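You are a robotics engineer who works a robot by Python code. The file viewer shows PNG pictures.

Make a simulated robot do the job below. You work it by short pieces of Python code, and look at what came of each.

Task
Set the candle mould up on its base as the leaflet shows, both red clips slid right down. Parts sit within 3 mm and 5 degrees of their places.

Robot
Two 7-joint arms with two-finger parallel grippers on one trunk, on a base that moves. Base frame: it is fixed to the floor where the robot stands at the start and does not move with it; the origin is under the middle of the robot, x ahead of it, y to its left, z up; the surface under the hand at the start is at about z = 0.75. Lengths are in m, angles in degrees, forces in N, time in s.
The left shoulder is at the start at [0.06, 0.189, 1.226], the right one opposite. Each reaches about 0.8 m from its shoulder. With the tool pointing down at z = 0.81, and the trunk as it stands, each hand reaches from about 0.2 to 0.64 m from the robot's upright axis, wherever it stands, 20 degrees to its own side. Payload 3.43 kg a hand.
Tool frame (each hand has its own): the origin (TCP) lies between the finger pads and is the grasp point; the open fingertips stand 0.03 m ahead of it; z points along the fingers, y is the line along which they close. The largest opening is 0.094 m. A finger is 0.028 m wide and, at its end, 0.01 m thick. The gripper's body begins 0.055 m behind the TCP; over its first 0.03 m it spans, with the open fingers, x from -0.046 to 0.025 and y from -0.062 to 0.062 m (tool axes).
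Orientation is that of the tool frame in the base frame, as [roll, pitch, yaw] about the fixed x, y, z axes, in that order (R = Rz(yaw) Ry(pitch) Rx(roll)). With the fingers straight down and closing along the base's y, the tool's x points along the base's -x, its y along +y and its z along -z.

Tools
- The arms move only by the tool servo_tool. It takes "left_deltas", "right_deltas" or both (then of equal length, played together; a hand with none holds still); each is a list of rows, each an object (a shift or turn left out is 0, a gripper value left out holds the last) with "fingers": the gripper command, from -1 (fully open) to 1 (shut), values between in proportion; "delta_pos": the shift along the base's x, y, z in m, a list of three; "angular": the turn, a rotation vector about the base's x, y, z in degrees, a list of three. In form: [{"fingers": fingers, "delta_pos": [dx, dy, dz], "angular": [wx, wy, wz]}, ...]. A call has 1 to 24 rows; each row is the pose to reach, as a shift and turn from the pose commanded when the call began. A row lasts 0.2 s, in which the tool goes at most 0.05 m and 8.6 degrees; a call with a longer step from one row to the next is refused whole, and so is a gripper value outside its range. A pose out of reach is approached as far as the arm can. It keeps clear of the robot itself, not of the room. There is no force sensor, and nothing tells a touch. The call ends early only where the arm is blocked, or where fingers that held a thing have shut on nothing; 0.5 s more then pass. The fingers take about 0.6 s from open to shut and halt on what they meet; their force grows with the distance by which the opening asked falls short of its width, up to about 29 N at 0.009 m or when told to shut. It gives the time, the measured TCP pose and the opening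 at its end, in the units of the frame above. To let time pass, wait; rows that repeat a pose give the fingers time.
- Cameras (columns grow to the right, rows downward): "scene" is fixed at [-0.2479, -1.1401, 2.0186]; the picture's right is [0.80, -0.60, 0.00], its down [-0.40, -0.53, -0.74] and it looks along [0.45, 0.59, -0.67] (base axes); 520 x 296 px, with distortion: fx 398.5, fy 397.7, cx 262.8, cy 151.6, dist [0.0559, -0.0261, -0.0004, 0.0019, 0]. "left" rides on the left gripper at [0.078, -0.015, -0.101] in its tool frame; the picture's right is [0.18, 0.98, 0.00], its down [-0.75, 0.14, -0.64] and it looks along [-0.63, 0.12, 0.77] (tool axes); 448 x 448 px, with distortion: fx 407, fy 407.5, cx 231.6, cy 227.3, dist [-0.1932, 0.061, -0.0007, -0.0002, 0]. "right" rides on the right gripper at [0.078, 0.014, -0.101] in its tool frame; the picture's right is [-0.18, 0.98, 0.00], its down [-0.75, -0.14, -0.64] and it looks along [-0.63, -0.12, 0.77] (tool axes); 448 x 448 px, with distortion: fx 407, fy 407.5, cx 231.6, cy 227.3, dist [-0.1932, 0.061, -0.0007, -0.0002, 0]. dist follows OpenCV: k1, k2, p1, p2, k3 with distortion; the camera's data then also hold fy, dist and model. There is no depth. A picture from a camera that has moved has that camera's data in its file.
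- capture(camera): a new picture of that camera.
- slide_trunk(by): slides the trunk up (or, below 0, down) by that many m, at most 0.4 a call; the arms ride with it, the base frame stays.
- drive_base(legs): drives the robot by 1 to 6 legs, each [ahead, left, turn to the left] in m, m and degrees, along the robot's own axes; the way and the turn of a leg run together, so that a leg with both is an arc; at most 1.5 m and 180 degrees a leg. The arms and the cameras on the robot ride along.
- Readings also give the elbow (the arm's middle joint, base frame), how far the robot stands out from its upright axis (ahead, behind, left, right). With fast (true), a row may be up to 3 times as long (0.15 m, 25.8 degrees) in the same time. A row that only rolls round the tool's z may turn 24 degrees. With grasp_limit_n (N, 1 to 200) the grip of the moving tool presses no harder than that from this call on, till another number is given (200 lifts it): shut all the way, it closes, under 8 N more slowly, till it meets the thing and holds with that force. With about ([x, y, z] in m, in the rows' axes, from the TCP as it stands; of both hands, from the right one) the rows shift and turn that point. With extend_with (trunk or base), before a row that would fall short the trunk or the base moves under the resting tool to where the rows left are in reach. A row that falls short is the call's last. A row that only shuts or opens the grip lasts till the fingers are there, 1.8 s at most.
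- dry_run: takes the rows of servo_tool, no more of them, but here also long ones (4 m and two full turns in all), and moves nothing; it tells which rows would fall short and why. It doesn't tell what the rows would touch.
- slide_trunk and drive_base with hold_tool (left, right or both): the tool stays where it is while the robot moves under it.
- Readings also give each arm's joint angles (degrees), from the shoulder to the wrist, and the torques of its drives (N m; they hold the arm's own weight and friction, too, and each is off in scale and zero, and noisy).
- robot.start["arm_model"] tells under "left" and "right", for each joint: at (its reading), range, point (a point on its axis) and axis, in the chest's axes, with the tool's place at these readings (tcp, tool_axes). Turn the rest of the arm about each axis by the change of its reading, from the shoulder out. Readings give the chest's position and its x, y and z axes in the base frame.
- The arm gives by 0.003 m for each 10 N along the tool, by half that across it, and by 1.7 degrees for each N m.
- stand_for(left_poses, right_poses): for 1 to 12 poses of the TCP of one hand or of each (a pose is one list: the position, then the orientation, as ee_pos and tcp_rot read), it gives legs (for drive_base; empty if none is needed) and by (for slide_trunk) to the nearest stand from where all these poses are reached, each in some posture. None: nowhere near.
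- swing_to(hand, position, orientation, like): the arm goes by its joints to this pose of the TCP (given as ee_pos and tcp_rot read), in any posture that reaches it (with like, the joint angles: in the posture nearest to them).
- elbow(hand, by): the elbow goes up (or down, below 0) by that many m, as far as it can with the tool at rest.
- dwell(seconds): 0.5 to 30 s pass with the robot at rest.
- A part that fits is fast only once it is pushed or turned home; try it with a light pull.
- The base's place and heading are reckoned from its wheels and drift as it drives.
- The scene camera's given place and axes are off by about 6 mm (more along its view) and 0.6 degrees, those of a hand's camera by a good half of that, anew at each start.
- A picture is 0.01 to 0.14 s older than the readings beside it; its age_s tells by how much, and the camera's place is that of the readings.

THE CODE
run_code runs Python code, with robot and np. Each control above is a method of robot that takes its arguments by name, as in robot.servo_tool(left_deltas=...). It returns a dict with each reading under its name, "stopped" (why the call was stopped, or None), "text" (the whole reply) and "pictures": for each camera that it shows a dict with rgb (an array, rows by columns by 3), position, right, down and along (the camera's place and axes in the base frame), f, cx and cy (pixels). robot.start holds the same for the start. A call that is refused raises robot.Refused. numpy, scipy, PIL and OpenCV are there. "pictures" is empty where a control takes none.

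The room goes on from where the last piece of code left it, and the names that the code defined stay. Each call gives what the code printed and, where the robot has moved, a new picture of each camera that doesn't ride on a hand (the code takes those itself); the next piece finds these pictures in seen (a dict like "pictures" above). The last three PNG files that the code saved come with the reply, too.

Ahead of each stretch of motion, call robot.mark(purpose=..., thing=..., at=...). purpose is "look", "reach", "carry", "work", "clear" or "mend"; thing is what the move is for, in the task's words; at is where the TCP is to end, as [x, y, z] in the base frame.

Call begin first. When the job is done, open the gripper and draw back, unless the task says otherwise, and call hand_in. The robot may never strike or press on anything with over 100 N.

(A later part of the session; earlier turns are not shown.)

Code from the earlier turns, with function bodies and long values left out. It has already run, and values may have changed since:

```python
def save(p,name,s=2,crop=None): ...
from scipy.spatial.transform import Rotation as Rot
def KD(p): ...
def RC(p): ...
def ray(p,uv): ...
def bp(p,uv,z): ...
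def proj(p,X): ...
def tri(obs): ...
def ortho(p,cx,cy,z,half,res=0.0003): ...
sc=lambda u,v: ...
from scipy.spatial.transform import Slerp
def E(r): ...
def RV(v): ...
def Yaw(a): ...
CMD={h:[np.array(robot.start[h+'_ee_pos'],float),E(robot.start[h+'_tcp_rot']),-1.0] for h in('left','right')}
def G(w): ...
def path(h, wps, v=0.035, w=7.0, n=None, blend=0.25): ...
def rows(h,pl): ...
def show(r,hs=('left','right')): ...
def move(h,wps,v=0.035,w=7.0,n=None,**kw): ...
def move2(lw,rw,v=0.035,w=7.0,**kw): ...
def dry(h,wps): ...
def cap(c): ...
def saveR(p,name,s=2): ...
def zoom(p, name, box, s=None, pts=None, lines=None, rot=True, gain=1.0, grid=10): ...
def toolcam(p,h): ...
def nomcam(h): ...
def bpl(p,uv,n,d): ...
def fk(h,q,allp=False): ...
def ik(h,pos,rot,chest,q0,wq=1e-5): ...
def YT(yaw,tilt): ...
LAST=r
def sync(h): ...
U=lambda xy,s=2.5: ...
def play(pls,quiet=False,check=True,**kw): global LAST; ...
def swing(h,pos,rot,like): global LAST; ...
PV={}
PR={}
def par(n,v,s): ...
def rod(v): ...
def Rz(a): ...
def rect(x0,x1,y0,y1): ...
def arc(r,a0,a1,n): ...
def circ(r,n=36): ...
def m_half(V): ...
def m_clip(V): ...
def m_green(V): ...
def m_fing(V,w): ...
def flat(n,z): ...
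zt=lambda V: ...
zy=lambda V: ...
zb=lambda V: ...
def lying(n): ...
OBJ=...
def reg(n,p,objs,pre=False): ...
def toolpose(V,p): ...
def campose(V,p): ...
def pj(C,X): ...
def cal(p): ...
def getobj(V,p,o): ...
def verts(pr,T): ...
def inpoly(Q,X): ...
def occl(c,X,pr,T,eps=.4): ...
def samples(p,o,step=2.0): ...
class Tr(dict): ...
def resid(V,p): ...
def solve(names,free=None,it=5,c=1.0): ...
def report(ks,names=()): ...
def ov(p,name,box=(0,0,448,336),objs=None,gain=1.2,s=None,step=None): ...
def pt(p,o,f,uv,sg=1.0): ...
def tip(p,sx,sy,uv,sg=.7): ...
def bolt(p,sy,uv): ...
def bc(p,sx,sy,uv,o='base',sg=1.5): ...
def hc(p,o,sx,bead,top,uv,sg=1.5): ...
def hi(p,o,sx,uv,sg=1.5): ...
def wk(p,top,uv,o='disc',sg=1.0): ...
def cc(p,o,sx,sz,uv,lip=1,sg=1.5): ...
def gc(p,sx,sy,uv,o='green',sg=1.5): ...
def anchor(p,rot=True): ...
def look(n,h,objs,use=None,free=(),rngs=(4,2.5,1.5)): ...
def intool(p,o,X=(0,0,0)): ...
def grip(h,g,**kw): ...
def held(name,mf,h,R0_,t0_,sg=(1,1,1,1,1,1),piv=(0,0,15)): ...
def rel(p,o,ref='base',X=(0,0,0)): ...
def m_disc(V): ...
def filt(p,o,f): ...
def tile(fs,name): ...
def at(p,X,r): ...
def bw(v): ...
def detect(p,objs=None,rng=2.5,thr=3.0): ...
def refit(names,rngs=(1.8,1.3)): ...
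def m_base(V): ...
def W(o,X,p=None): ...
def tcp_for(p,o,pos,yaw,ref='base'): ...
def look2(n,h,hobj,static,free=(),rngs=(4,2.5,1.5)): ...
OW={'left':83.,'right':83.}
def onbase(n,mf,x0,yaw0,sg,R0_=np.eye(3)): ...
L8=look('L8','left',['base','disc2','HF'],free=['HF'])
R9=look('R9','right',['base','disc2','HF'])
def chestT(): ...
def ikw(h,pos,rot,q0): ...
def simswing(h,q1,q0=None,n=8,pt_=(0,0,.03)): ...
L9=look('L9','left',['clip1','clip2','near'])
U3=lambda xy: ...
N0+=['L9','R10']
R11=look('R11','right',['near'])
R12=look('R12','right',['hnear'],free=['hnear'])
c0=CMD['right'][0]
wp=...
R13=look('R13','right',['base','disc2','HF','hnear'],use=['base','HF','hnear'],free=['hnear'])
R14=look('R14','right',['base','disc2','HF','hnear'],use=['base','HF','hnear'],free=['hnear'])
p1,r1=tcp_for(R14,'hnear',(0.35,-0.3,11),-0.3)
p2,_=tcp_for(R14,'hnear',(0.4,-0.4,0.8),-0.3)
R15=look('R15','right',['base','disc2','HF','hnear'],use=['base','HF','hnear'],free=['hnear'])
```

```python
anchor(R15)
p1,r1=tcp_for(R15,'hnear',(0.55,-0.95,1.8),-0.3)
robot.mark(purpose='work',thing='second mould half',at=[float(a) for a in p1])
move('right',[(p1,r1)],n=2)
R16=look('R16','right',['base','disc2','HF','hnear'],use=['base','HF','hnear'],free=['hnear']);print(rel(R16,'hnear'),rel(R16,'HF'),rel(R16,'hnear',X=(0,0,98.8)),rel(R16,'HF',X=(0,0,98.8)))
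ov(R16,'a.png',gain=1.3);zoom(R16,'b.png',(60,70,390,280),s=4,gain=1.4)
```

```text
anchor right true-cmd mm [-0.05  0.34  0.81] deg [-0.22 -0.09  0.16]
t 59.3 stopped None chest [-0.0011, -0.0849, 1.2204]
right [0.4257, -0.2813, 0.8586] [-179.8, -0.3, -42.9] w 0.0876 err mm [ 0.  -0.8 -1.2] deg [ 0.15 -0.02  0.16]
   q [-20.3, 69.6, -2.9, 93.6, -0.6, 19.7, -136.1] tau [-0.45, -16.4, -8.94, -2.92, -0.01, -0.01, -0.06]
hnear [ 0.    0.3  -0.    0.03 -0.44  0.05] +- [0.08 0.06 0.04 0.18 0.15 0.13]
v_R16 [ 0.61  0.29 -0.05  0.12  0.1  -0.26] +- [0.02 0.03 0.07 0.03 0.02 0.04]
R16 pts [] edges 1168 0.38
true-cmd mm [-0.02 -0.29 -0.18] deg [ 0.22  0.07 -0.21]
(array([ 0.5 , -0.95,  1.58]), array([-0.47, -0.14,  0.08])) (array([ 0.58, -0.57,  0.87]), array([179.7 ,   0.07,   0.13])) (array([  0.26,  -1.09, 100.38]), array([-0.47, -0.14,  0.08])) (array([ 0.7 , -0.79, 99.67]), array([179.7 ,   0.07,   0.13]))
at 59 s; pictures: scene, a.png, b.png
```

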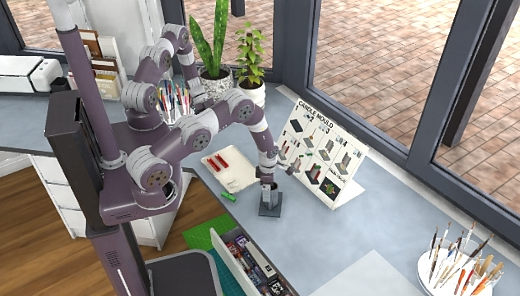

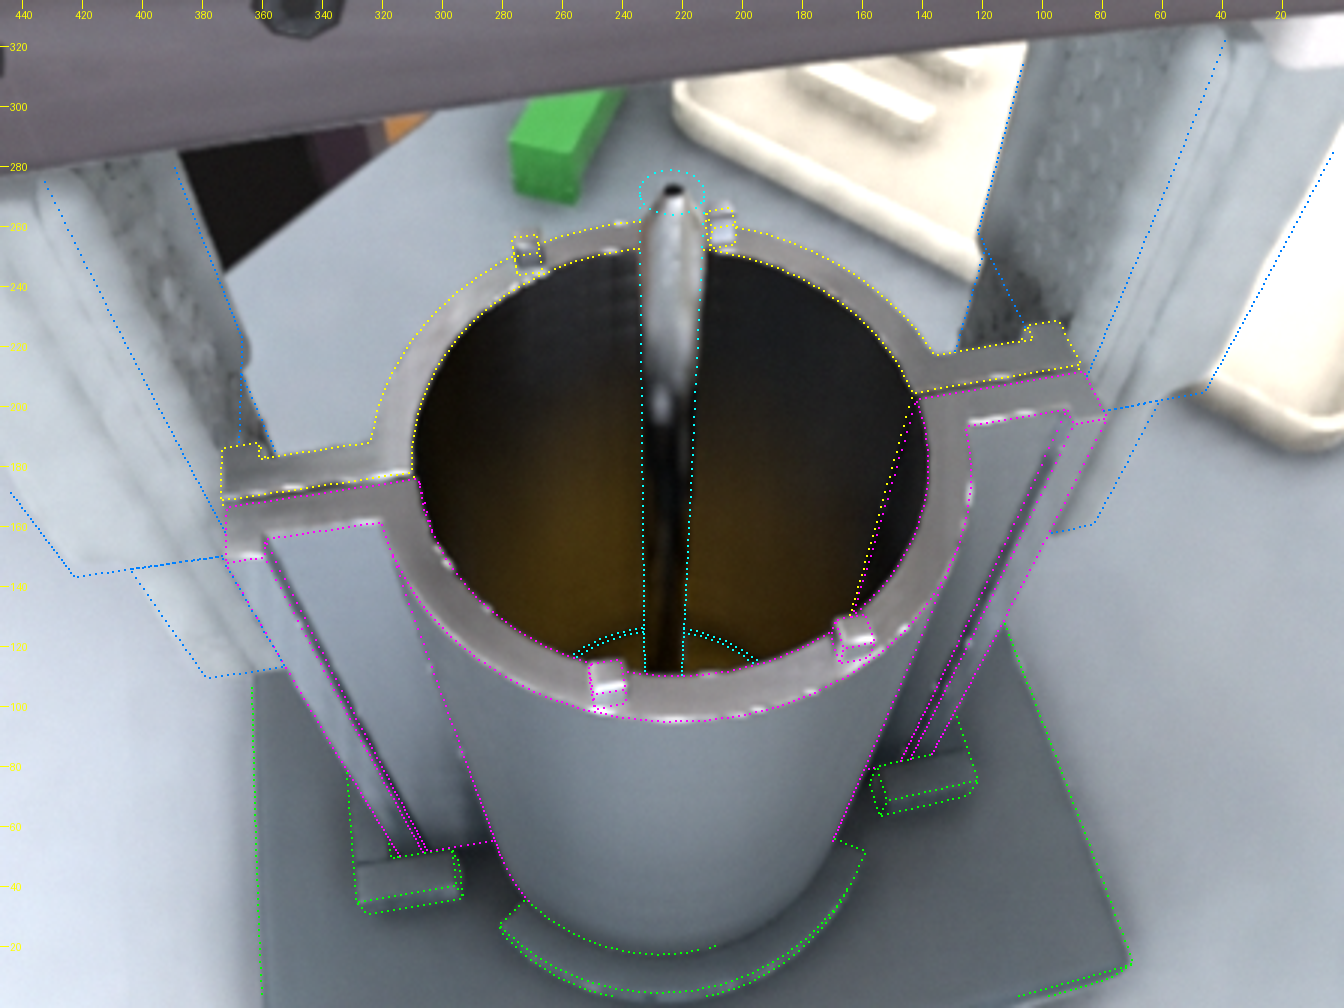

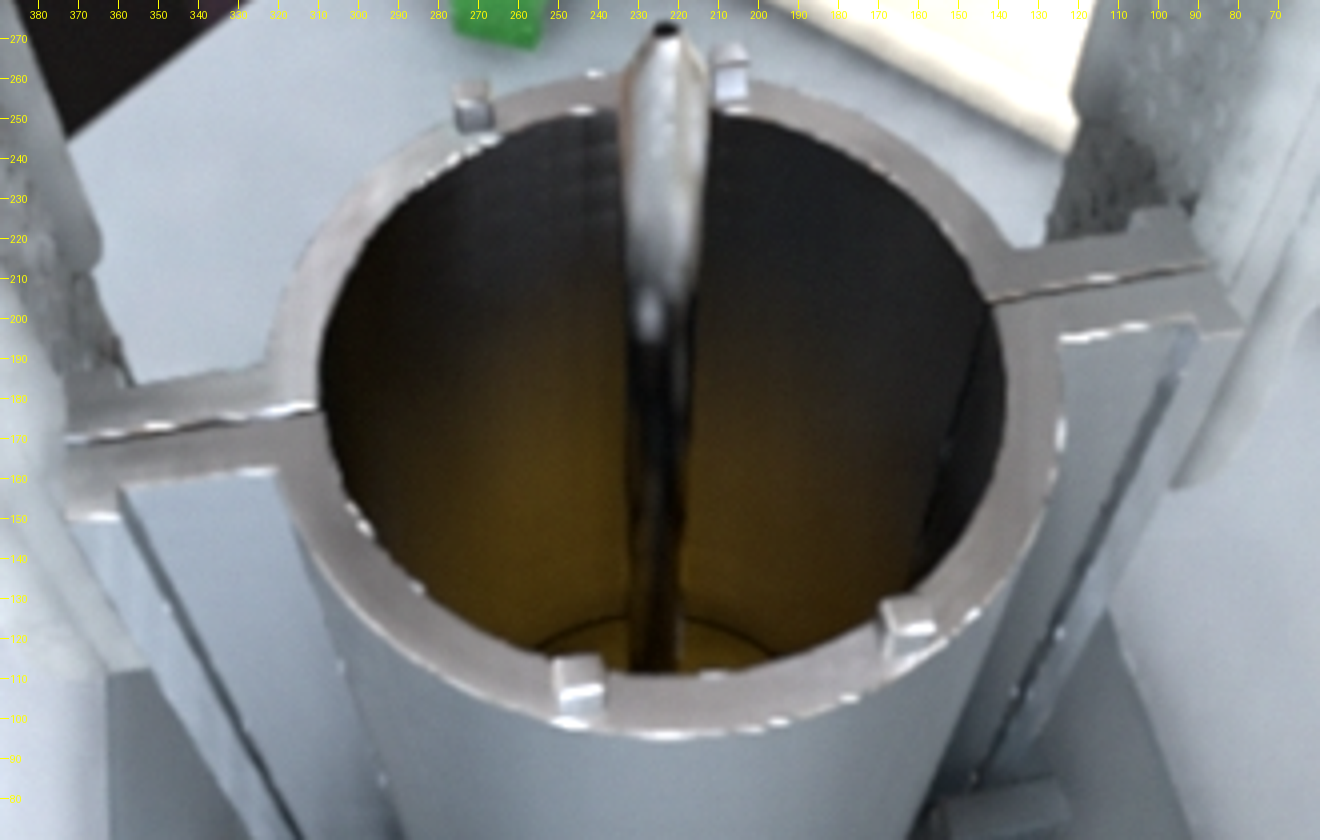

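```python
anchor(R16)
PK=([0.385,-0.46,0.91],YT(90,42))
robot.mark(purpose='clear',thing='second mould half',at=PK[0])
grip('right',-1.0,quiet=True);c0=CMD['right'][0]
move('right',[(c0+bw([0,8,10]),),(c0+bw([0,11,45]),),(c0+bw([0,8,85]),),(c0+bw([-12,0,112]),)],v=0.028)
onbase('HN',m_half,[0.5,-0.7,1],0,[1.5,1.5,2,.3,.3,1.5])
R17=look('R17','right',['base','disc2','HF','HN'],use=['base','HF','HN'],free=['HN'])
ov(R17,'a.png',gain=1.3)
q,e=ikw('right',*PK,[15,50,10,90,-90,-43,-25]);print(q,e);simswing('right',q)
```

```text
anchor right true-cmd mm [-0.02 -0.29 -0.18] deg [ 0.22  0.07 -0.21]
t 61.5 stopped None chest [-0.0012, -0.085, 1.2204]
right [0.4176, -0.2887, 0.972] [179.8, -0.5, -43.1] w 0.0939 err mm [0.1 0.9 0.4] deg [-0.5   0.04  0.17]
   q [-19.4, 52.3, -4.3, 103.8, -1.2, 28.3, -136.6] tau [-0.62, -14.26, -8.87, -3.64, -0.13, 0.03, 0.06]
HN [ 0.22 -1.16  1.64  0.14  0.06 -0.75] +- [0.4  0.45 0.43 0.24 0.24 0.14]
v_R17 [ 0.35 -0.67 -1.03 -0.02 -0.01 -0.15] +- [0.11 0.12 0.23 0.05 0.05 0.07]
R17 pts [] edges 530 0.26
true-cmd mm [0.13 0.45 0.09] deg [-0.48  0.02  0.03]
[  18.5599   76.3098    1.7468   65.4315 -146.3722  -69.6535   30.067 ] 6.1621307868391356e-06
0.0 tip [ 0.4156 -0.2886  0.9437] cam [ 0.472  -0.3407  1.0754] wrist [ 0.4145 -0.2866  1.1787]
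0.12 tip [ 0.4825 -0.3496  0.9388] cam [ 0.4974 -0.3949  1.0836] wrist [ 0.4265 -0.323   1.1655]
0.25 tip [ 0.5398 -0.3894  0.9437] cam [ 0.5156 -0.4385  1.086 ] wrist [ 0.4343 -0.3613  1.1518]
0.38 tip [ 0.579  -0.4085  0.95  ] cam [ 0.5275 -0.4734  1.078 ] wrist [ 0.4376 -0.4008  1.1376]
0.5 tip [ 0.5935 -0.412   0.9508] cam [ 0.5323 -0.5007  1.0586] wrist [ 0.4363 -0.441   1.1231]
0.62 tip [ 0.5798 -0.4083  0.9422] cam [ 0.5255 -0.5213  1.029 ] wrist [ 0.4304 -0.4814  1.1082]
0.75 tip [ 0.5377 -0.407   0.9249] cam [ 0.5009 -0.5384  0.9929] wrist [ 0.4198 -0.5212  1.0931]
0.88 tip [ 0.4706 -0.416   0.9042] cam [ 0.4536 -0.5579  0.9573] wrist [ 0.4046 -0.56    1.0777]
1.0 tip [ 0.385  -0.4399  0.8877] cam [ 0.385  -0.5856  0.9328] wrist [ 0.3849 -0.5972  1.0623]
at 62 s; pictures: scene, a.png
```

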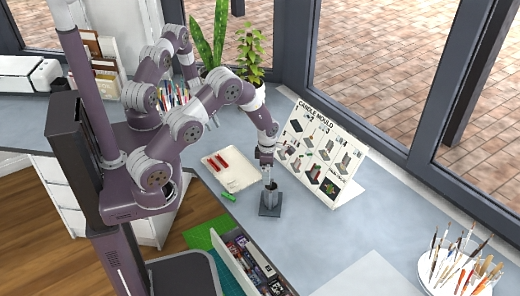

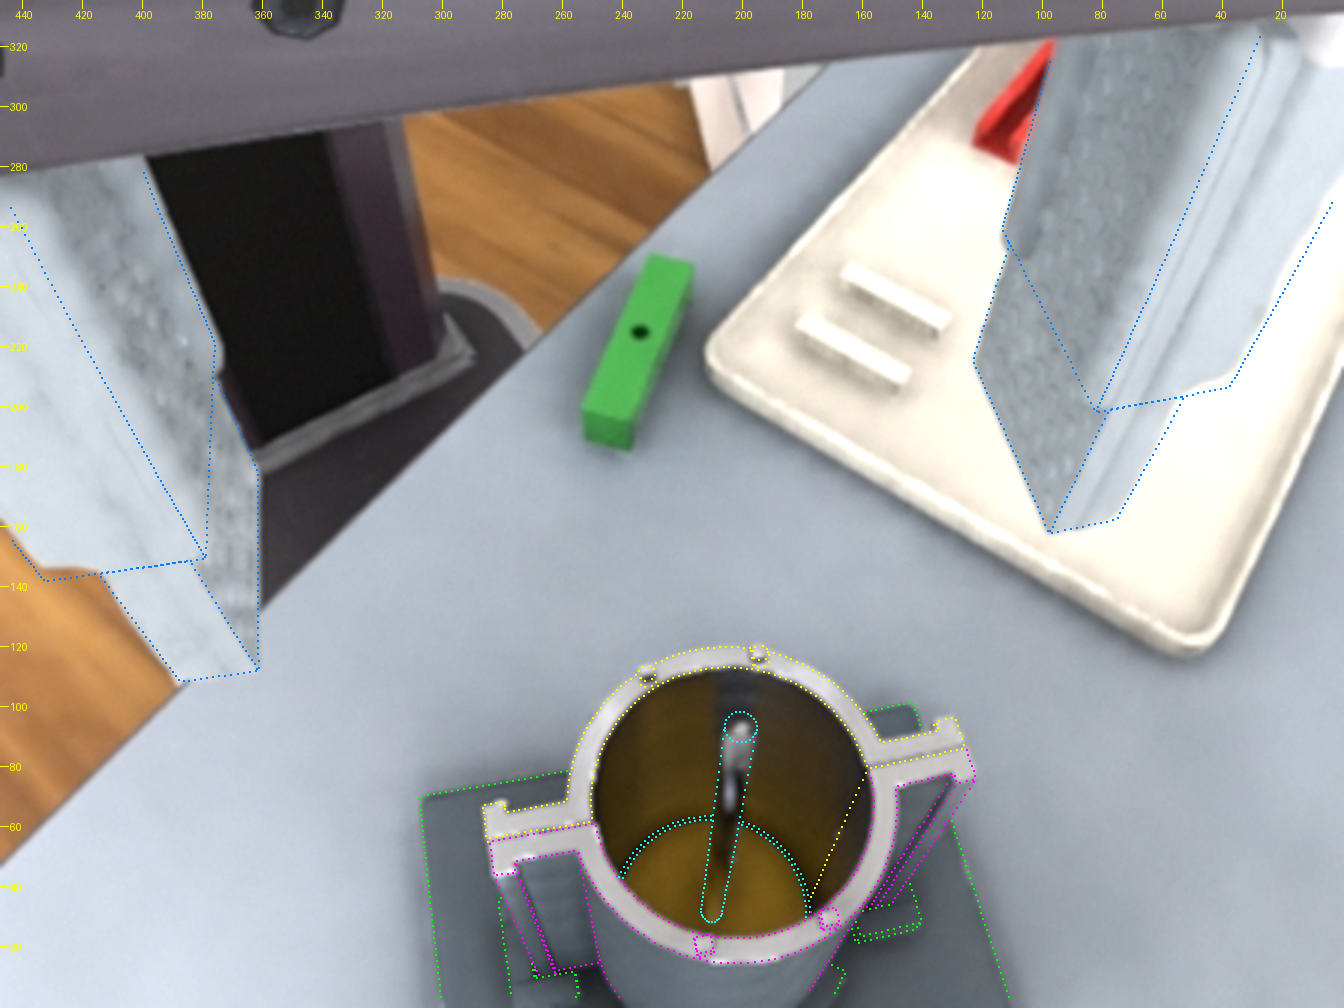

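```python
swing('right',*PK,q)
R18=look('R18','right',['base','disc2','HF','HN'],rngs=(6,4,2.5,1.5))
def clipgrasp(o,end,tilt=45,inset=10.5,gap=1.5):
    R=YT(PV[o][2]+(180 if end>0 else 0),tilt)
    c=W(o,[0,gap,end*(PV['dclip'][4]/2-inset)]);return c-R.apply([.014,0,.030]),R
g,rg=clipgrasp('clip2',1)
robot.mark(purpose='reach',thing='first red clip',at=[float(a) for a in g])
anchor(L9)
move('left',[(g+[0,0.012,0.045],rg),(g+[0,0.002,0.018],)],v=0.03)
L10=look('L10','left',['clip1','clip2','green']);print(intool(L10,'clip2',(0,0,35.5)))
ov(L10,'a.png');ov(R18,'b.png')
```

```text
t 64.4 stopped None chest [-0.0011, -0.0848, 1.2192]
right [0.3861, -0.4608, 0.9086] [180.0, 42.1, -90.2] w 0.0939 err mm [ 1.1 -0.8 -1.4] deg [ 0.1 -0.  -0.2]
   q [18.6, 81.5, -10.4, 73.5, -145.9, -68.6, 29.4] tau [-0.82, -16.88, -9.53, -3.55, 0.25, -0.72, 0.07]
v_R18 [-0.61 -0.23  0.18 -0.13  0.05 -0.3 ] +- [0.21 0.31 0.29 0.08 0.04 0.08]
R18 pts [] edges 686 0.35
true-cmd mm [ 0.07 -0.17 -0.12] deg [-0.01  0.07 -0.53]
anchor left true-cmd mm [-0.3  -0.35  2.1 ] deg [ 0.33 -0.36  0.29]
t 66.3 stopped None chest [-0.0011, -0.0849, 1.2192]
left [0.411, 0.0977, 0.8035] [-179.5, 45.3, 88.8] w 0.0319 err mm [ 0.5  0.1 -2.3] deg [-0.29  0.36 -0.43]
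   q [50.3, 76.0, 16.6, 88.6, -121.4, -44.8, -0.5] tau [-1.58, -14.44, -6.03, -0.17, 0.0, -0.95, -0.06]
v_L10 [-1.1  -0.31  0.92  0.06 -0.07  0.03] +- [0.06 0.13 0.07 0.04 0.06 0.04]
L10 pts [] edges 442 0.25
true-cmd mm [-0.17 -0.72 -1.43] deg [-0.23  0.32 -0.37]
(array([[-0.0007, -0.71  ,  0.7042],
       [-1.    , -0.0055, -0.0065],
       [ 0.0085, -0.7042, -0.71  ]]), array([26.0913,  0.541 , 43.5335]))
at 66 s; pictures: scene, a.png, b.png
```

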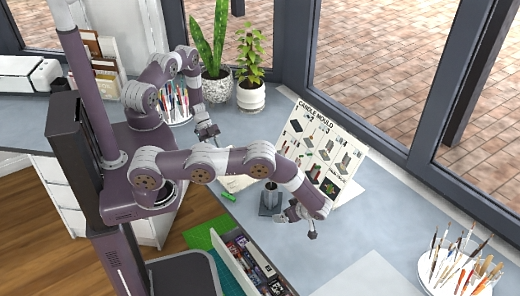

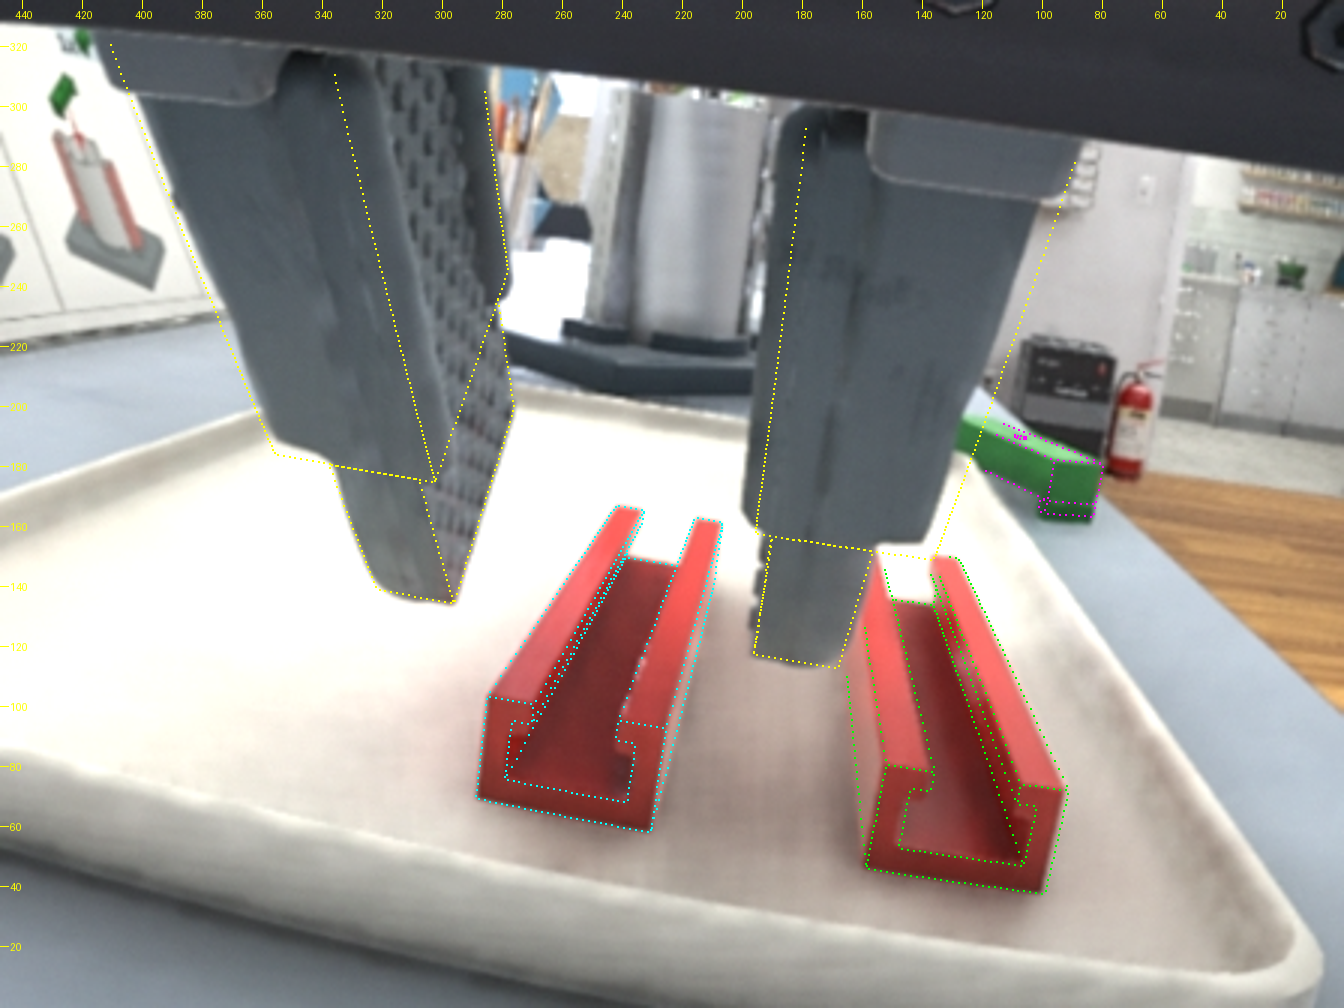

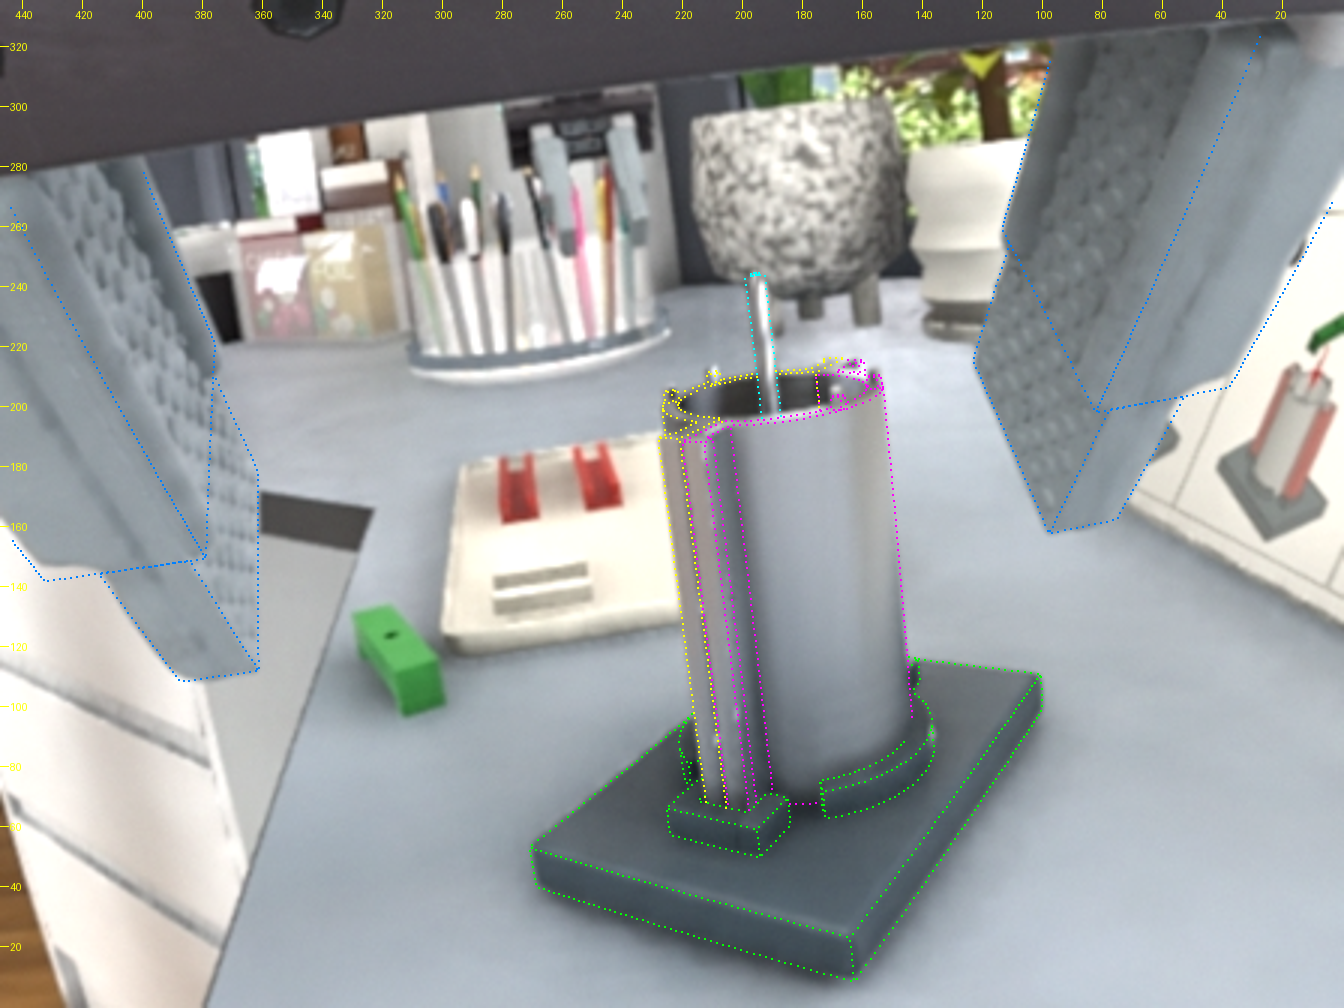

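```python
L10['objs']+=['base','HF','HN'];L10['use']=['clip1','clip2','green','base']
R18['objs']+=['green','clip1','clip2'];R17['objs']+=['green'];R17['use']+=['green']
par('dback',[3.0],[.5])
def m_clip(V):
    w,d,t,s,L,lt=V['dclip'];tb=V['dback'][0]
    F=np.array([[w,0],[w,d],[s,d],[s,d-lt],[w-t,d-lt],[w-t,tb]])
    return [(np.r_[F,F[::-1]*[-1,1]],-L/2,L/2)]
for o in('clip1','clip2'):OBJ[o]=(m_clip,OBJ[o][1])
PR['tray'][1][0]=1.0;PV['dclip'][5]=3;PR['dclip'][0][5]=3
N0+=['R11','R17','R18','L10'];refit(N0);report(['dclip','dback','dhalf','dgreen','HF','HN','clip1','clip2','table','tray','dbase','v_L10','v_R18','cam_left','cam_right'])
zoom(L10,'a.png',(80,25,300,180),gain=1.5,s=6);ov(L10,'b.png',(80,25,300,180),gain=1.5,s=6)
zoom(R11,'c.png',(10,0,130,95),gain=1.3)
```

```text
dclip [ 9.6  12.22  2.77  4.66 91.74  3.65] +- [0.02 0.06 0.06 0.02 0.2  0.09]
dback [3.15] +- [0.07]
dhalf [24.02 28.01  4.36 41.9   3.67  6.21 98.59  0.39 10.3 ] +- [0.03 0.04 0.04 0.04 0.06 0.05 0.17 0.04 1.  ]
dgreen [33.69  7.98 11.88 15.28  4.3   2.74] +- [0.12 0.05 0.29 0.16 0.54 0.09]
HF [ 0.68 -0.58  0.77  0.18  0.04 -0.09] +- [0.1  0.09 0.23 0.06 0.07 0.07]
HN [ 0.52 -1.07  1.27  0.14 -0.1  -0.75] +- [0.34 0.26 0.28 0.16 0.21 0.12]
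clip1 [367.74  49.7   88.91] +- [0.29 0.31 0.08]
clip2 [409.75  48.79  88.85] +- [0.29 0.3  0.07]
table [752.17] +- [0.47]
tray [3.02] +- [0.18]
dbase [65.6  44.28 13.4  28.58 34.01 35.12  7.53 42.63  7.05  5.7  33.25] +- [0.07 0.06 0.16 0.04 0.05 0.11 0.12 0.06 0.04 0.04 0.07]
v_L10 [-0.99  0.12  1.17  0.11 -0.05  0.08] +- [0.33 0.48 0.31 0.06 0.08 0.06]
v_R18 [ 0.02 -0.64 -0.06 -0.03  0.05 -0.05] +- [0.4  0.5  0.36 0.06 0.06 0.05]
cam_left [-6.13 -1.94  6.31 -0.22  0.12  0.07] +- [0.24 0.18 0.51 0.05 0.05 0.07]
cam_right [ 0.18 -0.84  1.41 -0.37 -0.06  0.17] +- [0.25 0.21 0.51 0.04 0.05 0.06]
at 66 s; pictures: a.png, b.png, c.png
```

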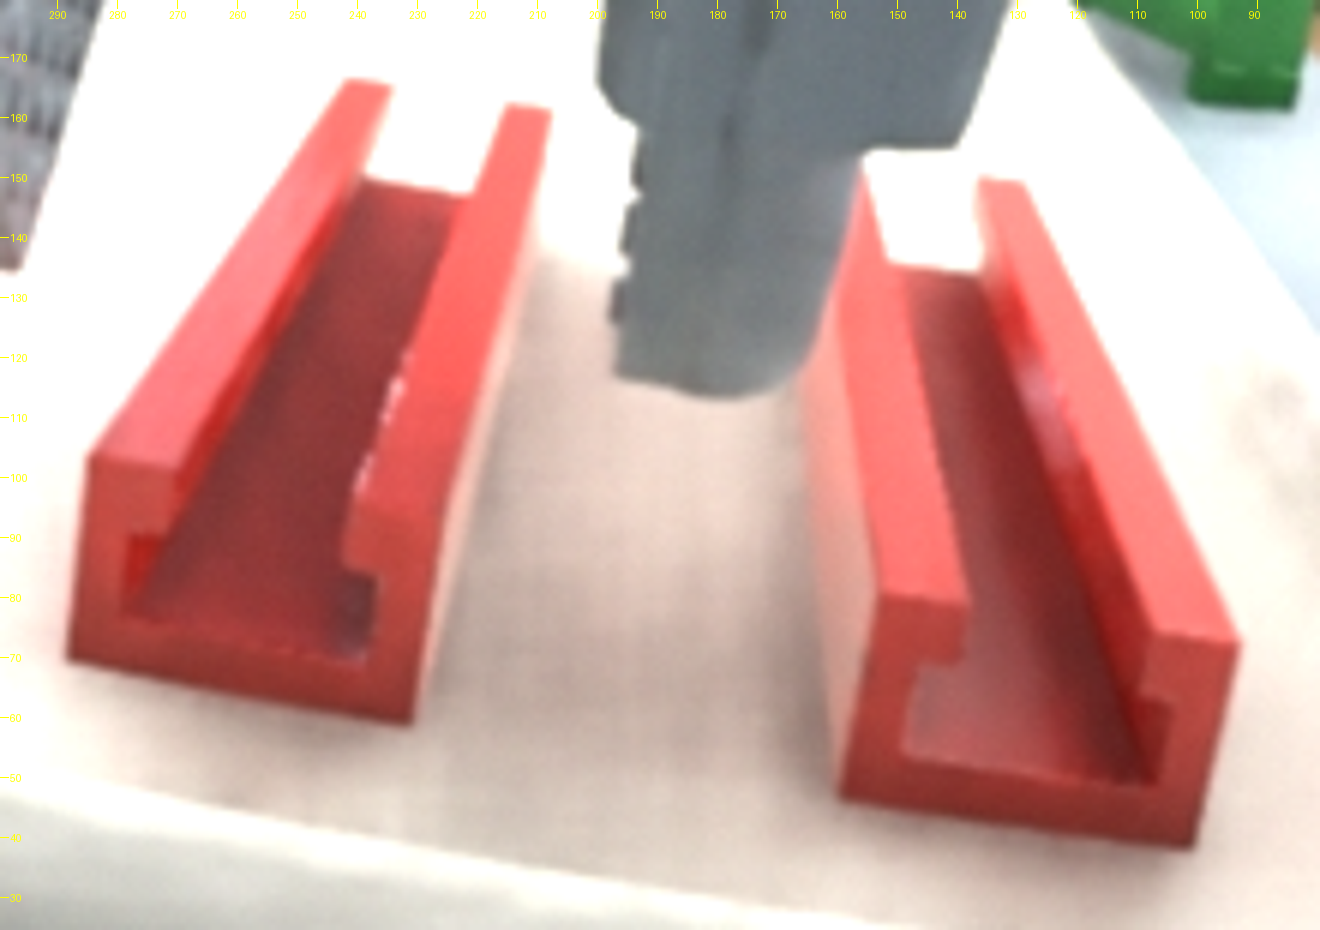

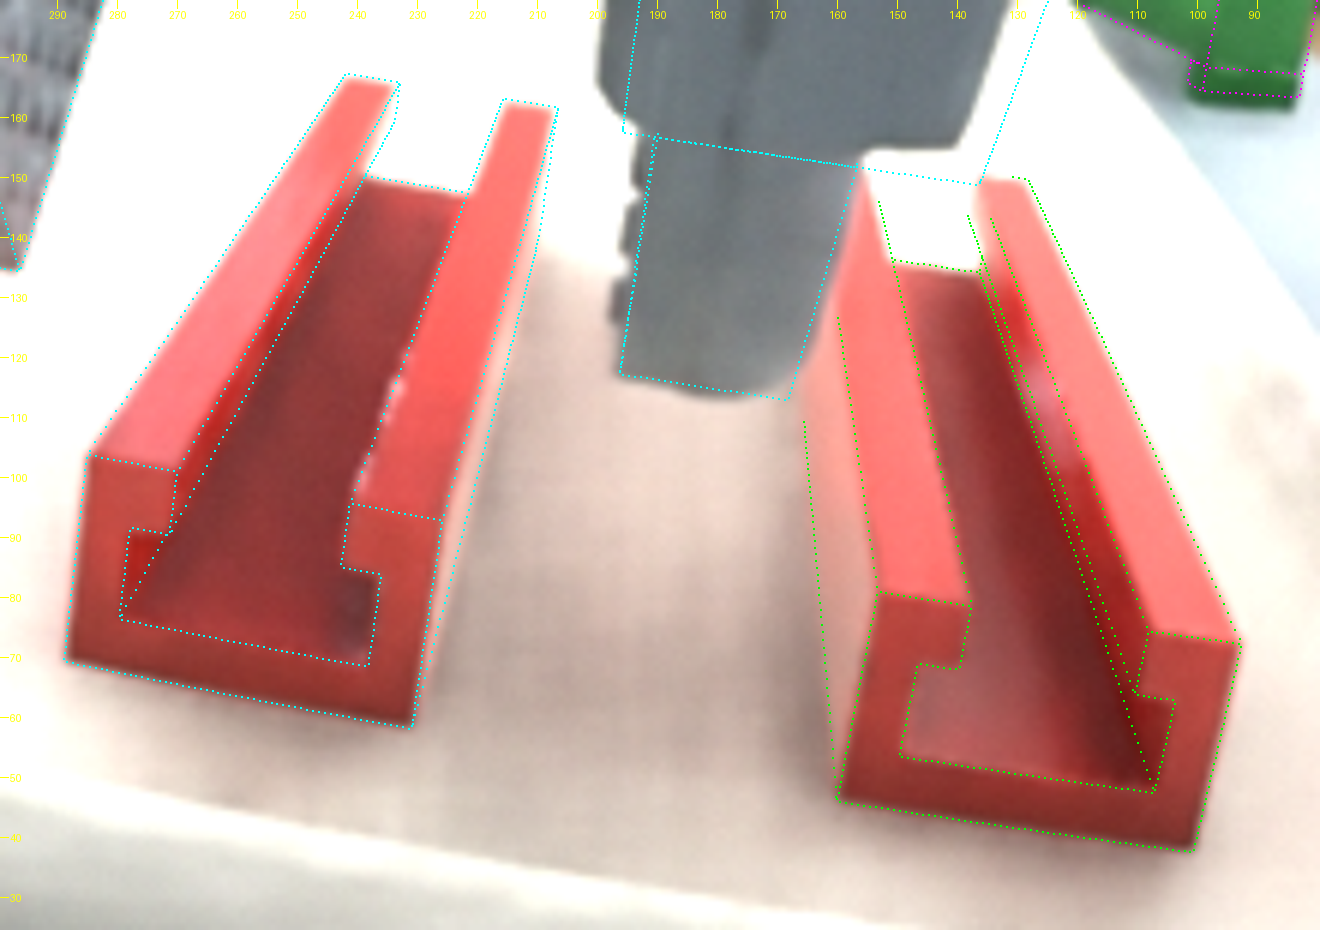

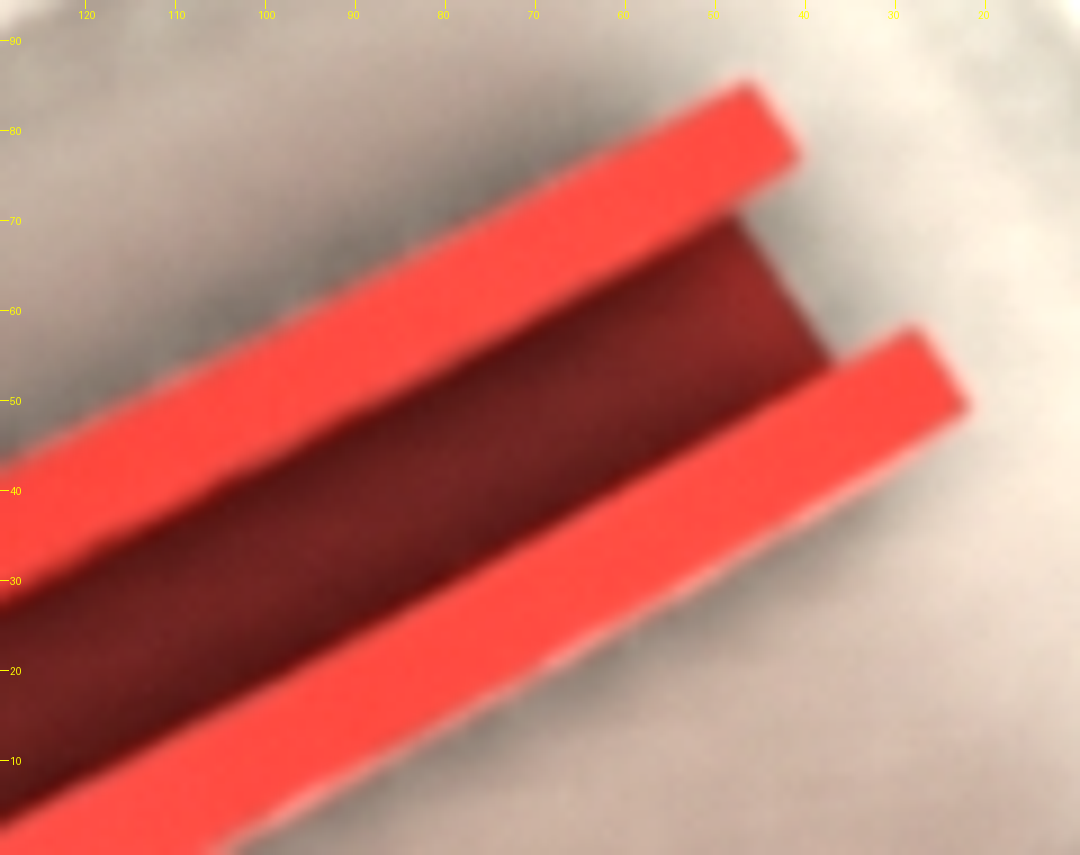

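```python
anchor(L10)
g,rg=clipgrasp('clip2',1,gap=1.8,inset=10)
move('left',[(g,rg)],n=4)
L11=look('L11','left',['clip1','clip2','green']);print(intool(L11,'clip2',(0,0,36)))
Rh,th=intool(L11,'clip2');held('hc2',m_clip,'left',Rh,th,(.5,.7,.5,1,1,1),piv=(10,0,26))
anchor(L11)
grip('left',1.0)
L12=look('L12','left',['clip1','hc2','green'],free=['hc2'])
ov(L12,'a.png',(80,60,330,260),gain=1.2)
```

```text
anchor left true-cmd mm [-0.05 -0.28 -1.17] deg [-0.18  0.34 -0.32]
t 67.3 stopped None chest [-0.001, -0.085, 1.2192]
left [0.4113, 0.096, 0.7879] [-179.9, 44.9, 89.0] w 0.0319 err mm [ 0.6  0.  -0.2] deg [0.1  0.07 0.08]
   q [50.1, 78.6, 16.9, 86.3, -120.0, -44.2, -1.6] tau [-1.38, -14.9, -5.58, -0.02, 0.11, -0.82, -0.14]
v_L11 [-0.68  0.93  0.79  0.07 -0.06  0.06] +- [0.04 0.09 0.04 0.04 0.05 0.03]
L11 pts [] edges 485 0.25
true-cmd mm [-0.09  0.23  0.6 ] deg [0.21 0.06 0.16]
(array([[ 0.0029, -0.7045,  0.7097],
       [-1.    , -0.0012,  0.0029],
       [-0.0012, -0.7097, -0.7045]]), array([15.5077,  0.0972, 31.826 ]))
anchor left true-cmd mm [-0.09  0.23  0.6 ] deg [0.21 0.06 0.16]
t 68.0 stopped None chest [-0.001, -0.0849, 1.2192]
left [0.4112, 0.0963, 0.7875] [-179.9, 44.8, 88.8] w 0.0188 err mm [ 0.6  0.1 -1.2] deg [-0.01  0.   -0.28]
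   q [50.2, 78.6, 16.9, 86.3, -120.0, -44.1, -1.8] tau [-1.08, -15.11, -5.52, 0.28, 0.08, -0.84, -0.14]
hc2 [-0.64 -0.08 -0.41  0.27  0.19  0.13] +- [0.16 0.07 0.33 0.28 0.14 0.24]
v_L12 [-0.75  0.46  0.49  0.05 -0.05  0.12] +- [0.08 0.28 0.14 0.04 0.11 0.03]
L12 pts [] edges 483 0.25
true-cmd mm [-0.14 -0.17 -0.69] deg [ 0.04 -0.05 -0.03]
at 68 s; pictures: scene, a.png
```

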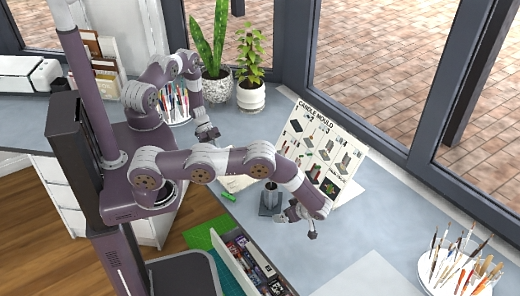

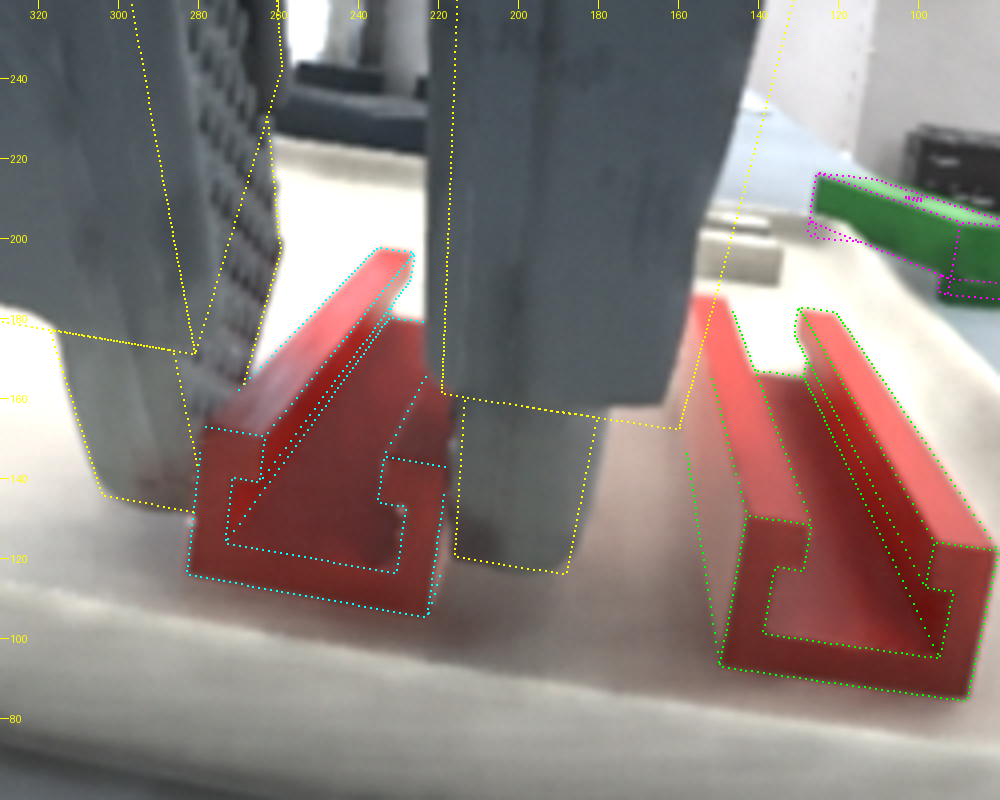

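```python
OW['left']=18.8
def seat(side):
    # middle of the two beads at the top, in the base's axes
    Rb,tb=OBJ['base'][1](PV,None);fx,bw_,bh,H=PV['dhalf'][3:7]
    a=W('HF',[-side*(fx-bw_/2),bh,H])*1000;b=W('HN',[side*(fx-bw_/2),bh,H])*1000
    return Rb.T@((a+b)/2-tb),Rb.T@(b-a)
print(seat(-1),seat(1))
def cliptcp(p,o,side,d,end=1,yaw=-0.4):
    # d: offset of the channel's middle at the clip's lower end from the seat's top
    Rh,th=intool(p,o,(0,5.86,-end*PV['dclip'][4]/2));Rb,tb=OBJ['base'][1](PV,p)
    Ro=Rb@Rz(90*side+yaw)@(np.eye(3) if end>0 else np.diag([-1.,1,-1]));R=Ro@Rh.T
    return (Rb@(seat(side)[0]+d)+tb-R@th)/1000,Rot.from_matrix(R)
def cliperr(p,o,side,end=1):
    Rb,tb=OBJ['base'][1](PV,p);Ro,to=OBJ[o][1](PV,p);L=PV['dclip'][4]/2
    lo=Rb.T@(Ro@[0,5.86,-end*L]+to-tb)-seat(side)[0];hi_=Rb.T@(Ro@[0,5.86,end*L]+to-tb)-seat(side)[0];y=Rb.T@Ro[:,1]*-side
    print('low end',np.round(lo,2),'top end',np.round(hi_,2),'yaw',round(np.degrees(np.arctan2(y[1],y[0])),2));return lo
c0,r0=CMD['left'][:2];pB,rB=cliptcp(L12,'hc2',-1,[0,0,7])
sl=Slerp([0,1],Rot.concatenate([r0,rB]))
wp=[(c0+[0,0,0.03],),(c0+[0,-0.02,0.075],sl(0.08)),([0.405,-0.10,0.955],sl(0.6)),(cliptcp(L12,'hc2',-1,[0,35,25])[0],sl(0.98)),(pB,rB)]
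pl=path('left',wp,0.035,7.5);e_=intool(L12,'hc2',(0,6,-46))[1]/1000;q=np.array(LAST['left_joint angles'])
for p,r,_ in pl[::2]+pl[-1:]:
    q,e=ikw('left',p,r,q);print(p,'end',p+r.apply(e_),'cam',p+r.apply([.078,-.015,-.101]),np.round(q),round(e*1000,1))
print(len(pl));dry('left',wp)
```

```text
(array([-39.49  ,  -0.8095,  99.5827]), array([-0.3117, 12.4509,  0.4334])) (array([40.6426, -1.3959, 99.63  ]), array([-0.3185, 11.5273,  0.6298]))
[0.4106 0.0962 0.8006] end [0.4083 0.0027 0.7736] cam [0.3978 0.223  0.8174] [  50.   77.   16.   89. -119.  -44.   -2.] 0.0
[0.4106 0.0814 0.8521] end [ 0.4152 -0.0108  0.8209] cam [0.3866 0.2053 0.8762] [  46.   63.   22.   97. -116.  -42.    7.] 0.0
[0.4098 0.0503 0.8771] end [ 0.4241 -0.0377  0.8379] cam [0.3701 0.1663 0.9154] [  40.   55.   25.  103. -110.  -38.   21.] 0.0
[0.4087 0.0173 0.8942] end [ 0.4303 -0.0644  0.8458] cam [0.3576 0.1221 0.9482] [  32.   50.   25.  107. -106.  -35.   38.] 0.0
[ 0.4077 -0.0156  0.9113] end [ 0.4337 -0.0893  0.8531] cam [0.3502 0.0752 0.9817] [  24.   46.   24.  109. -106.  -33.   61.] 0.0
[ 0.4066 -0.0485  0.9283] end [ 0.4339 -0.1131  0.8607] cam [0.3482 0.0265 1.0147] [  17.   46.   18.  113. -110.  -33.   86.] 0.0
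[ 0.4056 -0.0814  0.9454] end [ 0.4308 -0.1362  0.8689] cam [ 0.3516 -0.023   1.0463] [  10.   47.   12.  114. -117.  -35.  113.] 0.0
[ 0.4046 -0.1197  0.9582] end [ 0.4247 -0.1648  0.8742] cam [ 0.3603 -0.0775  1.0712] [   4.   50.    5.  114. -122.  -38.  139.] 0.0
[ 0.4037 -0.1648  0.9655] end [ 0.4159 -0.2008  0.8759] cam [ 0.3737 -0.1375  1.0875] [  -2.   57.   -7.  113. -124.  -43.  162.] 0.0
[ 0.4028 -0.2099  0.9729] end [ 0.4048 -0.2382  0.8797] cam [ 0.3907 -0.1952  1.0999] [  -6.   61.  -12.  115. -115.  -45.  169.] 22.8
[ 0.4019 -0.255   0.9802] end [ 0.3921 -0.2772  0.8859] cam [ 0.4101 -0.2498  1.1083] [-10.  62. -12. 118. -98. -46. 169.] 54.9
[ 0.4193 -0.2929  0.9711] end [ 0.4017 -0.3125  0.8774] cam [ 0.4408 -0.2917  1.0978] [-13.  66. -12. 115. -87. -46. 169.] 79.4
[ 0.4271 -0.3002  0.9657] end [ 0.4087 -0.3196  0.872 ] cam [ 0.45   -0.2993  1.0921] [-13.  67. -12. 113. -85. -46. 169.] 83.8
24
left hand would fall short: row 19, 20, 21, 22, 23, 24 (row 19: joint 7 at its end (1 is at the shoulder); short by 0.02 m and 6.0 degrees; another posture of the arm reaches the last pose; with extend_with the robot looks for a place from which the rows are in reach)
at 68 s; pictures: scene
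```

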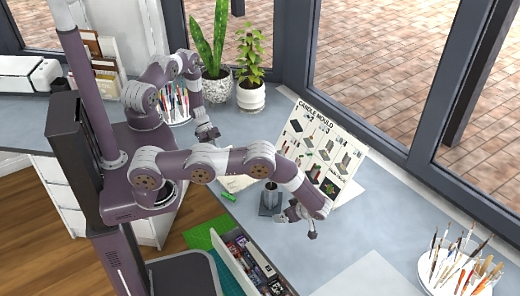

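```python
onbase('HF0',m_half,[0,0,1],180,[1.5,1.5,2,.5,.5,1.5]);PV['HF0'][:]=PV['HF']
for p in(L8,R9,L9):
    p['objs']=[('HF0' if o=='HF' else o) for o in p['objs']];p['edges'].pop('HF',None)
onbase('HF',m_half,[.6,-.6,1.0],180,[.6,.5,.15,.1,.1,.6]);onbase('HN',m_half,[.5,-1.,1.0],0,[.6,.5,.15,.1,.1,.6]);PV['HF'][5]=PV['HN'][5]=-.4
refit(N0);report(['HF','HN','HF0']);print(seat(-1),seat(1))
def ATR(az,tilt,roll): return YT(az,tilt)*RV([0,0,roll])
pB,rB=cliptcp(L12,'hc2',-1,[0,0,7])
wp=[(c0+[0,0,0.03],),(c0+[0,-0.02,0.075],ATR(-93,45,12)),([0.408,-0.02,0.92],ATR(-103,45,65)),([0.405,-0.12,0.96],ATR(-115,45,118)),(cliptcp(L12,'hc2',-1,[0,35,25])[0],ATR(-132,45,177)),(pB,rB)]
pl=path('left',wp,0.035,8);q=np.array(LAST['left_joint angles'])
for p,r,_ in pl[::2]+pl[-1:]:
    q,e=ikw('left',p,r,q);print(p,'end',p+r.apply(e_),'cam',p+r.apply([.078,-.015,-.101]),np.round(q),round(e*1000,1))
print(len(pl));dry('left',wp)
```

```text
HF [ 0.59 -0.83  1.11  0.06  0.09  0.06] +- [0.14 0.14 0.13 0.07 0.08 0.09]
HN [ 0.39 -0.96  0.96  0.03  0.02 -0.18] +- [0.2  0.17 0.13 0.08 0.09 0.11]
HF0 [ 0.56 -0.48  0.47  0.15  0.06 -0.31] +- [0.14 0.11 0.22 0.09 0.1  0.09]
(array([-39.486 ,  -0.922 ,  99.7116]), array([-0.2998, 12.5369, -0.1961])) (array([40.6783, -1.0115, 99.6341]), array([-0.3001, 12.2025, -0.0998]))
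[0.4106 0.0962 0.8008] end [0.4083 0.0027 0.7738] cam [0.3978 0.223  0.8176] [  50.   76.   16.   89. -119.  -44.   -2.] 0.0
[0.4106 0.0817 0.8513] end [ 0.3989 -0.0111  0.8241] cam [0.413  0.2093 0.8667] [  47.   68.   14.  100. -118.  -44.  -11.] 0.0
[0.4101 0.0569 0.875 ] end [ 0.3835 -0.0323  0.8464] cam [0.4372 0.1816 0.8903] [  43.   64.   14.  104. -116.  -45.  -25.] 0.0
[0.4094 0.0316 0.8898] end [ 0.3694 -0.0511  0.8575] cam [0.4597 0.1483 0.9088] [  39.   61.   14.  107. -114.  -45.  -39.] 0.0
[0.4087 0.0064 0.9046] end [ 0.3578 -0.0673  0.8663] cam [0.4791 0.1105 0.9314] [  34.   58.   15.  108. -113.  -45.  -52.] 0.0
[ 0.408  -0.0189  0.9194] end [ 0.3496 -0.0817  0.8733] cam [0.4937 0.0691 0.9573] [  29.   55.   16.  110. -112.  -45.  -64.] 0.0
[ 0.4073 -0.0445  0.9298] end [ 0.3442 -0.0966  0.877 ] cam [0.5033 0.0258 0.9782] [  24.   53.   16.  109. -111.  -46.  -76.] 0.0
[ 0.4065 -0.0701  0.94  ] end [ 0.3422 -0.1113  0.8795] cam [ 0.5072 -0.0184  1.0009] [  19.   51.   17.  109. -112.  -47.  -87.] 0.0
[ 0.4057 -0.0957  0.9503] end [ 0.3439 -0.1266  0.8816] cam [ 0.5049 -0.0623  1.0249] [  15.   49.   17.  108. -112.  -48.  -97.] 0.0
[ 0.405  -0.1217  0.9603] end [ 0.349  -0.1438  0.8837] cam [ 0.4966 -0.1046  1.0487] [  10.   47.   17.  106. -113.  -48. -106.] 0.0
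[ 0.4042 -0.1562  0.9655] end [ 0.3547 -0.1737  0.8835] cam [ 0.4855 -0.15    1.0649] [   4.   48.   17.  102. -114.  -50. -115.] 0.0
[ 0.4035 -0.1907  0.9708] end [ 0.362  -0.2057  0.884 ] cam [ 0.4709 -0.1917  1.0801] [  -1.   49.   17.   98. -116.  -52. -124.] 0.0
[ 0.4027 -0.2252  0.976 ] end [ 0.3701 -0.24    0.8855] cam [ 0.454  -0.2292  1.0938] [  -6.   50.   16.   92. -118.  -54. -131.] 0.0
[ 0.402  -0.2597  0.9813] end [ 0.3784 -0.2766  0.8883] cam [ 0.4359 -0.2622  1.1052] [ -10.   52.   16.   86. -121.  -56. -138.] 0.0
[ 0.4193 -0.2929  0.9714] end [ 0.4007 -0.312   0.8778] cam [ 0.443  -0.2923  1.0977] [ -13.   59.   12.   75. -125.  -59. -139.] 0.0
[ 0.4273 -0.3002  0.9659] end [ 0.4088 -0.3196  0.8722] cam [ 0.4501 -0.2993  1.0923] [ -13.   62.   10.   72. -126.  -60. -138.] 0.0
30
left hand would fall short: row 20, 21, 22, 23, 24 (row 20: joint 7 at its end (1 is at the shoulder); short by 0.004 m and 56.0 degrees; another posture of the arm reaches the last pose; with extend_with the robot looks for a place from which the rows are in reach)
at 68 s; pictures: scene
```

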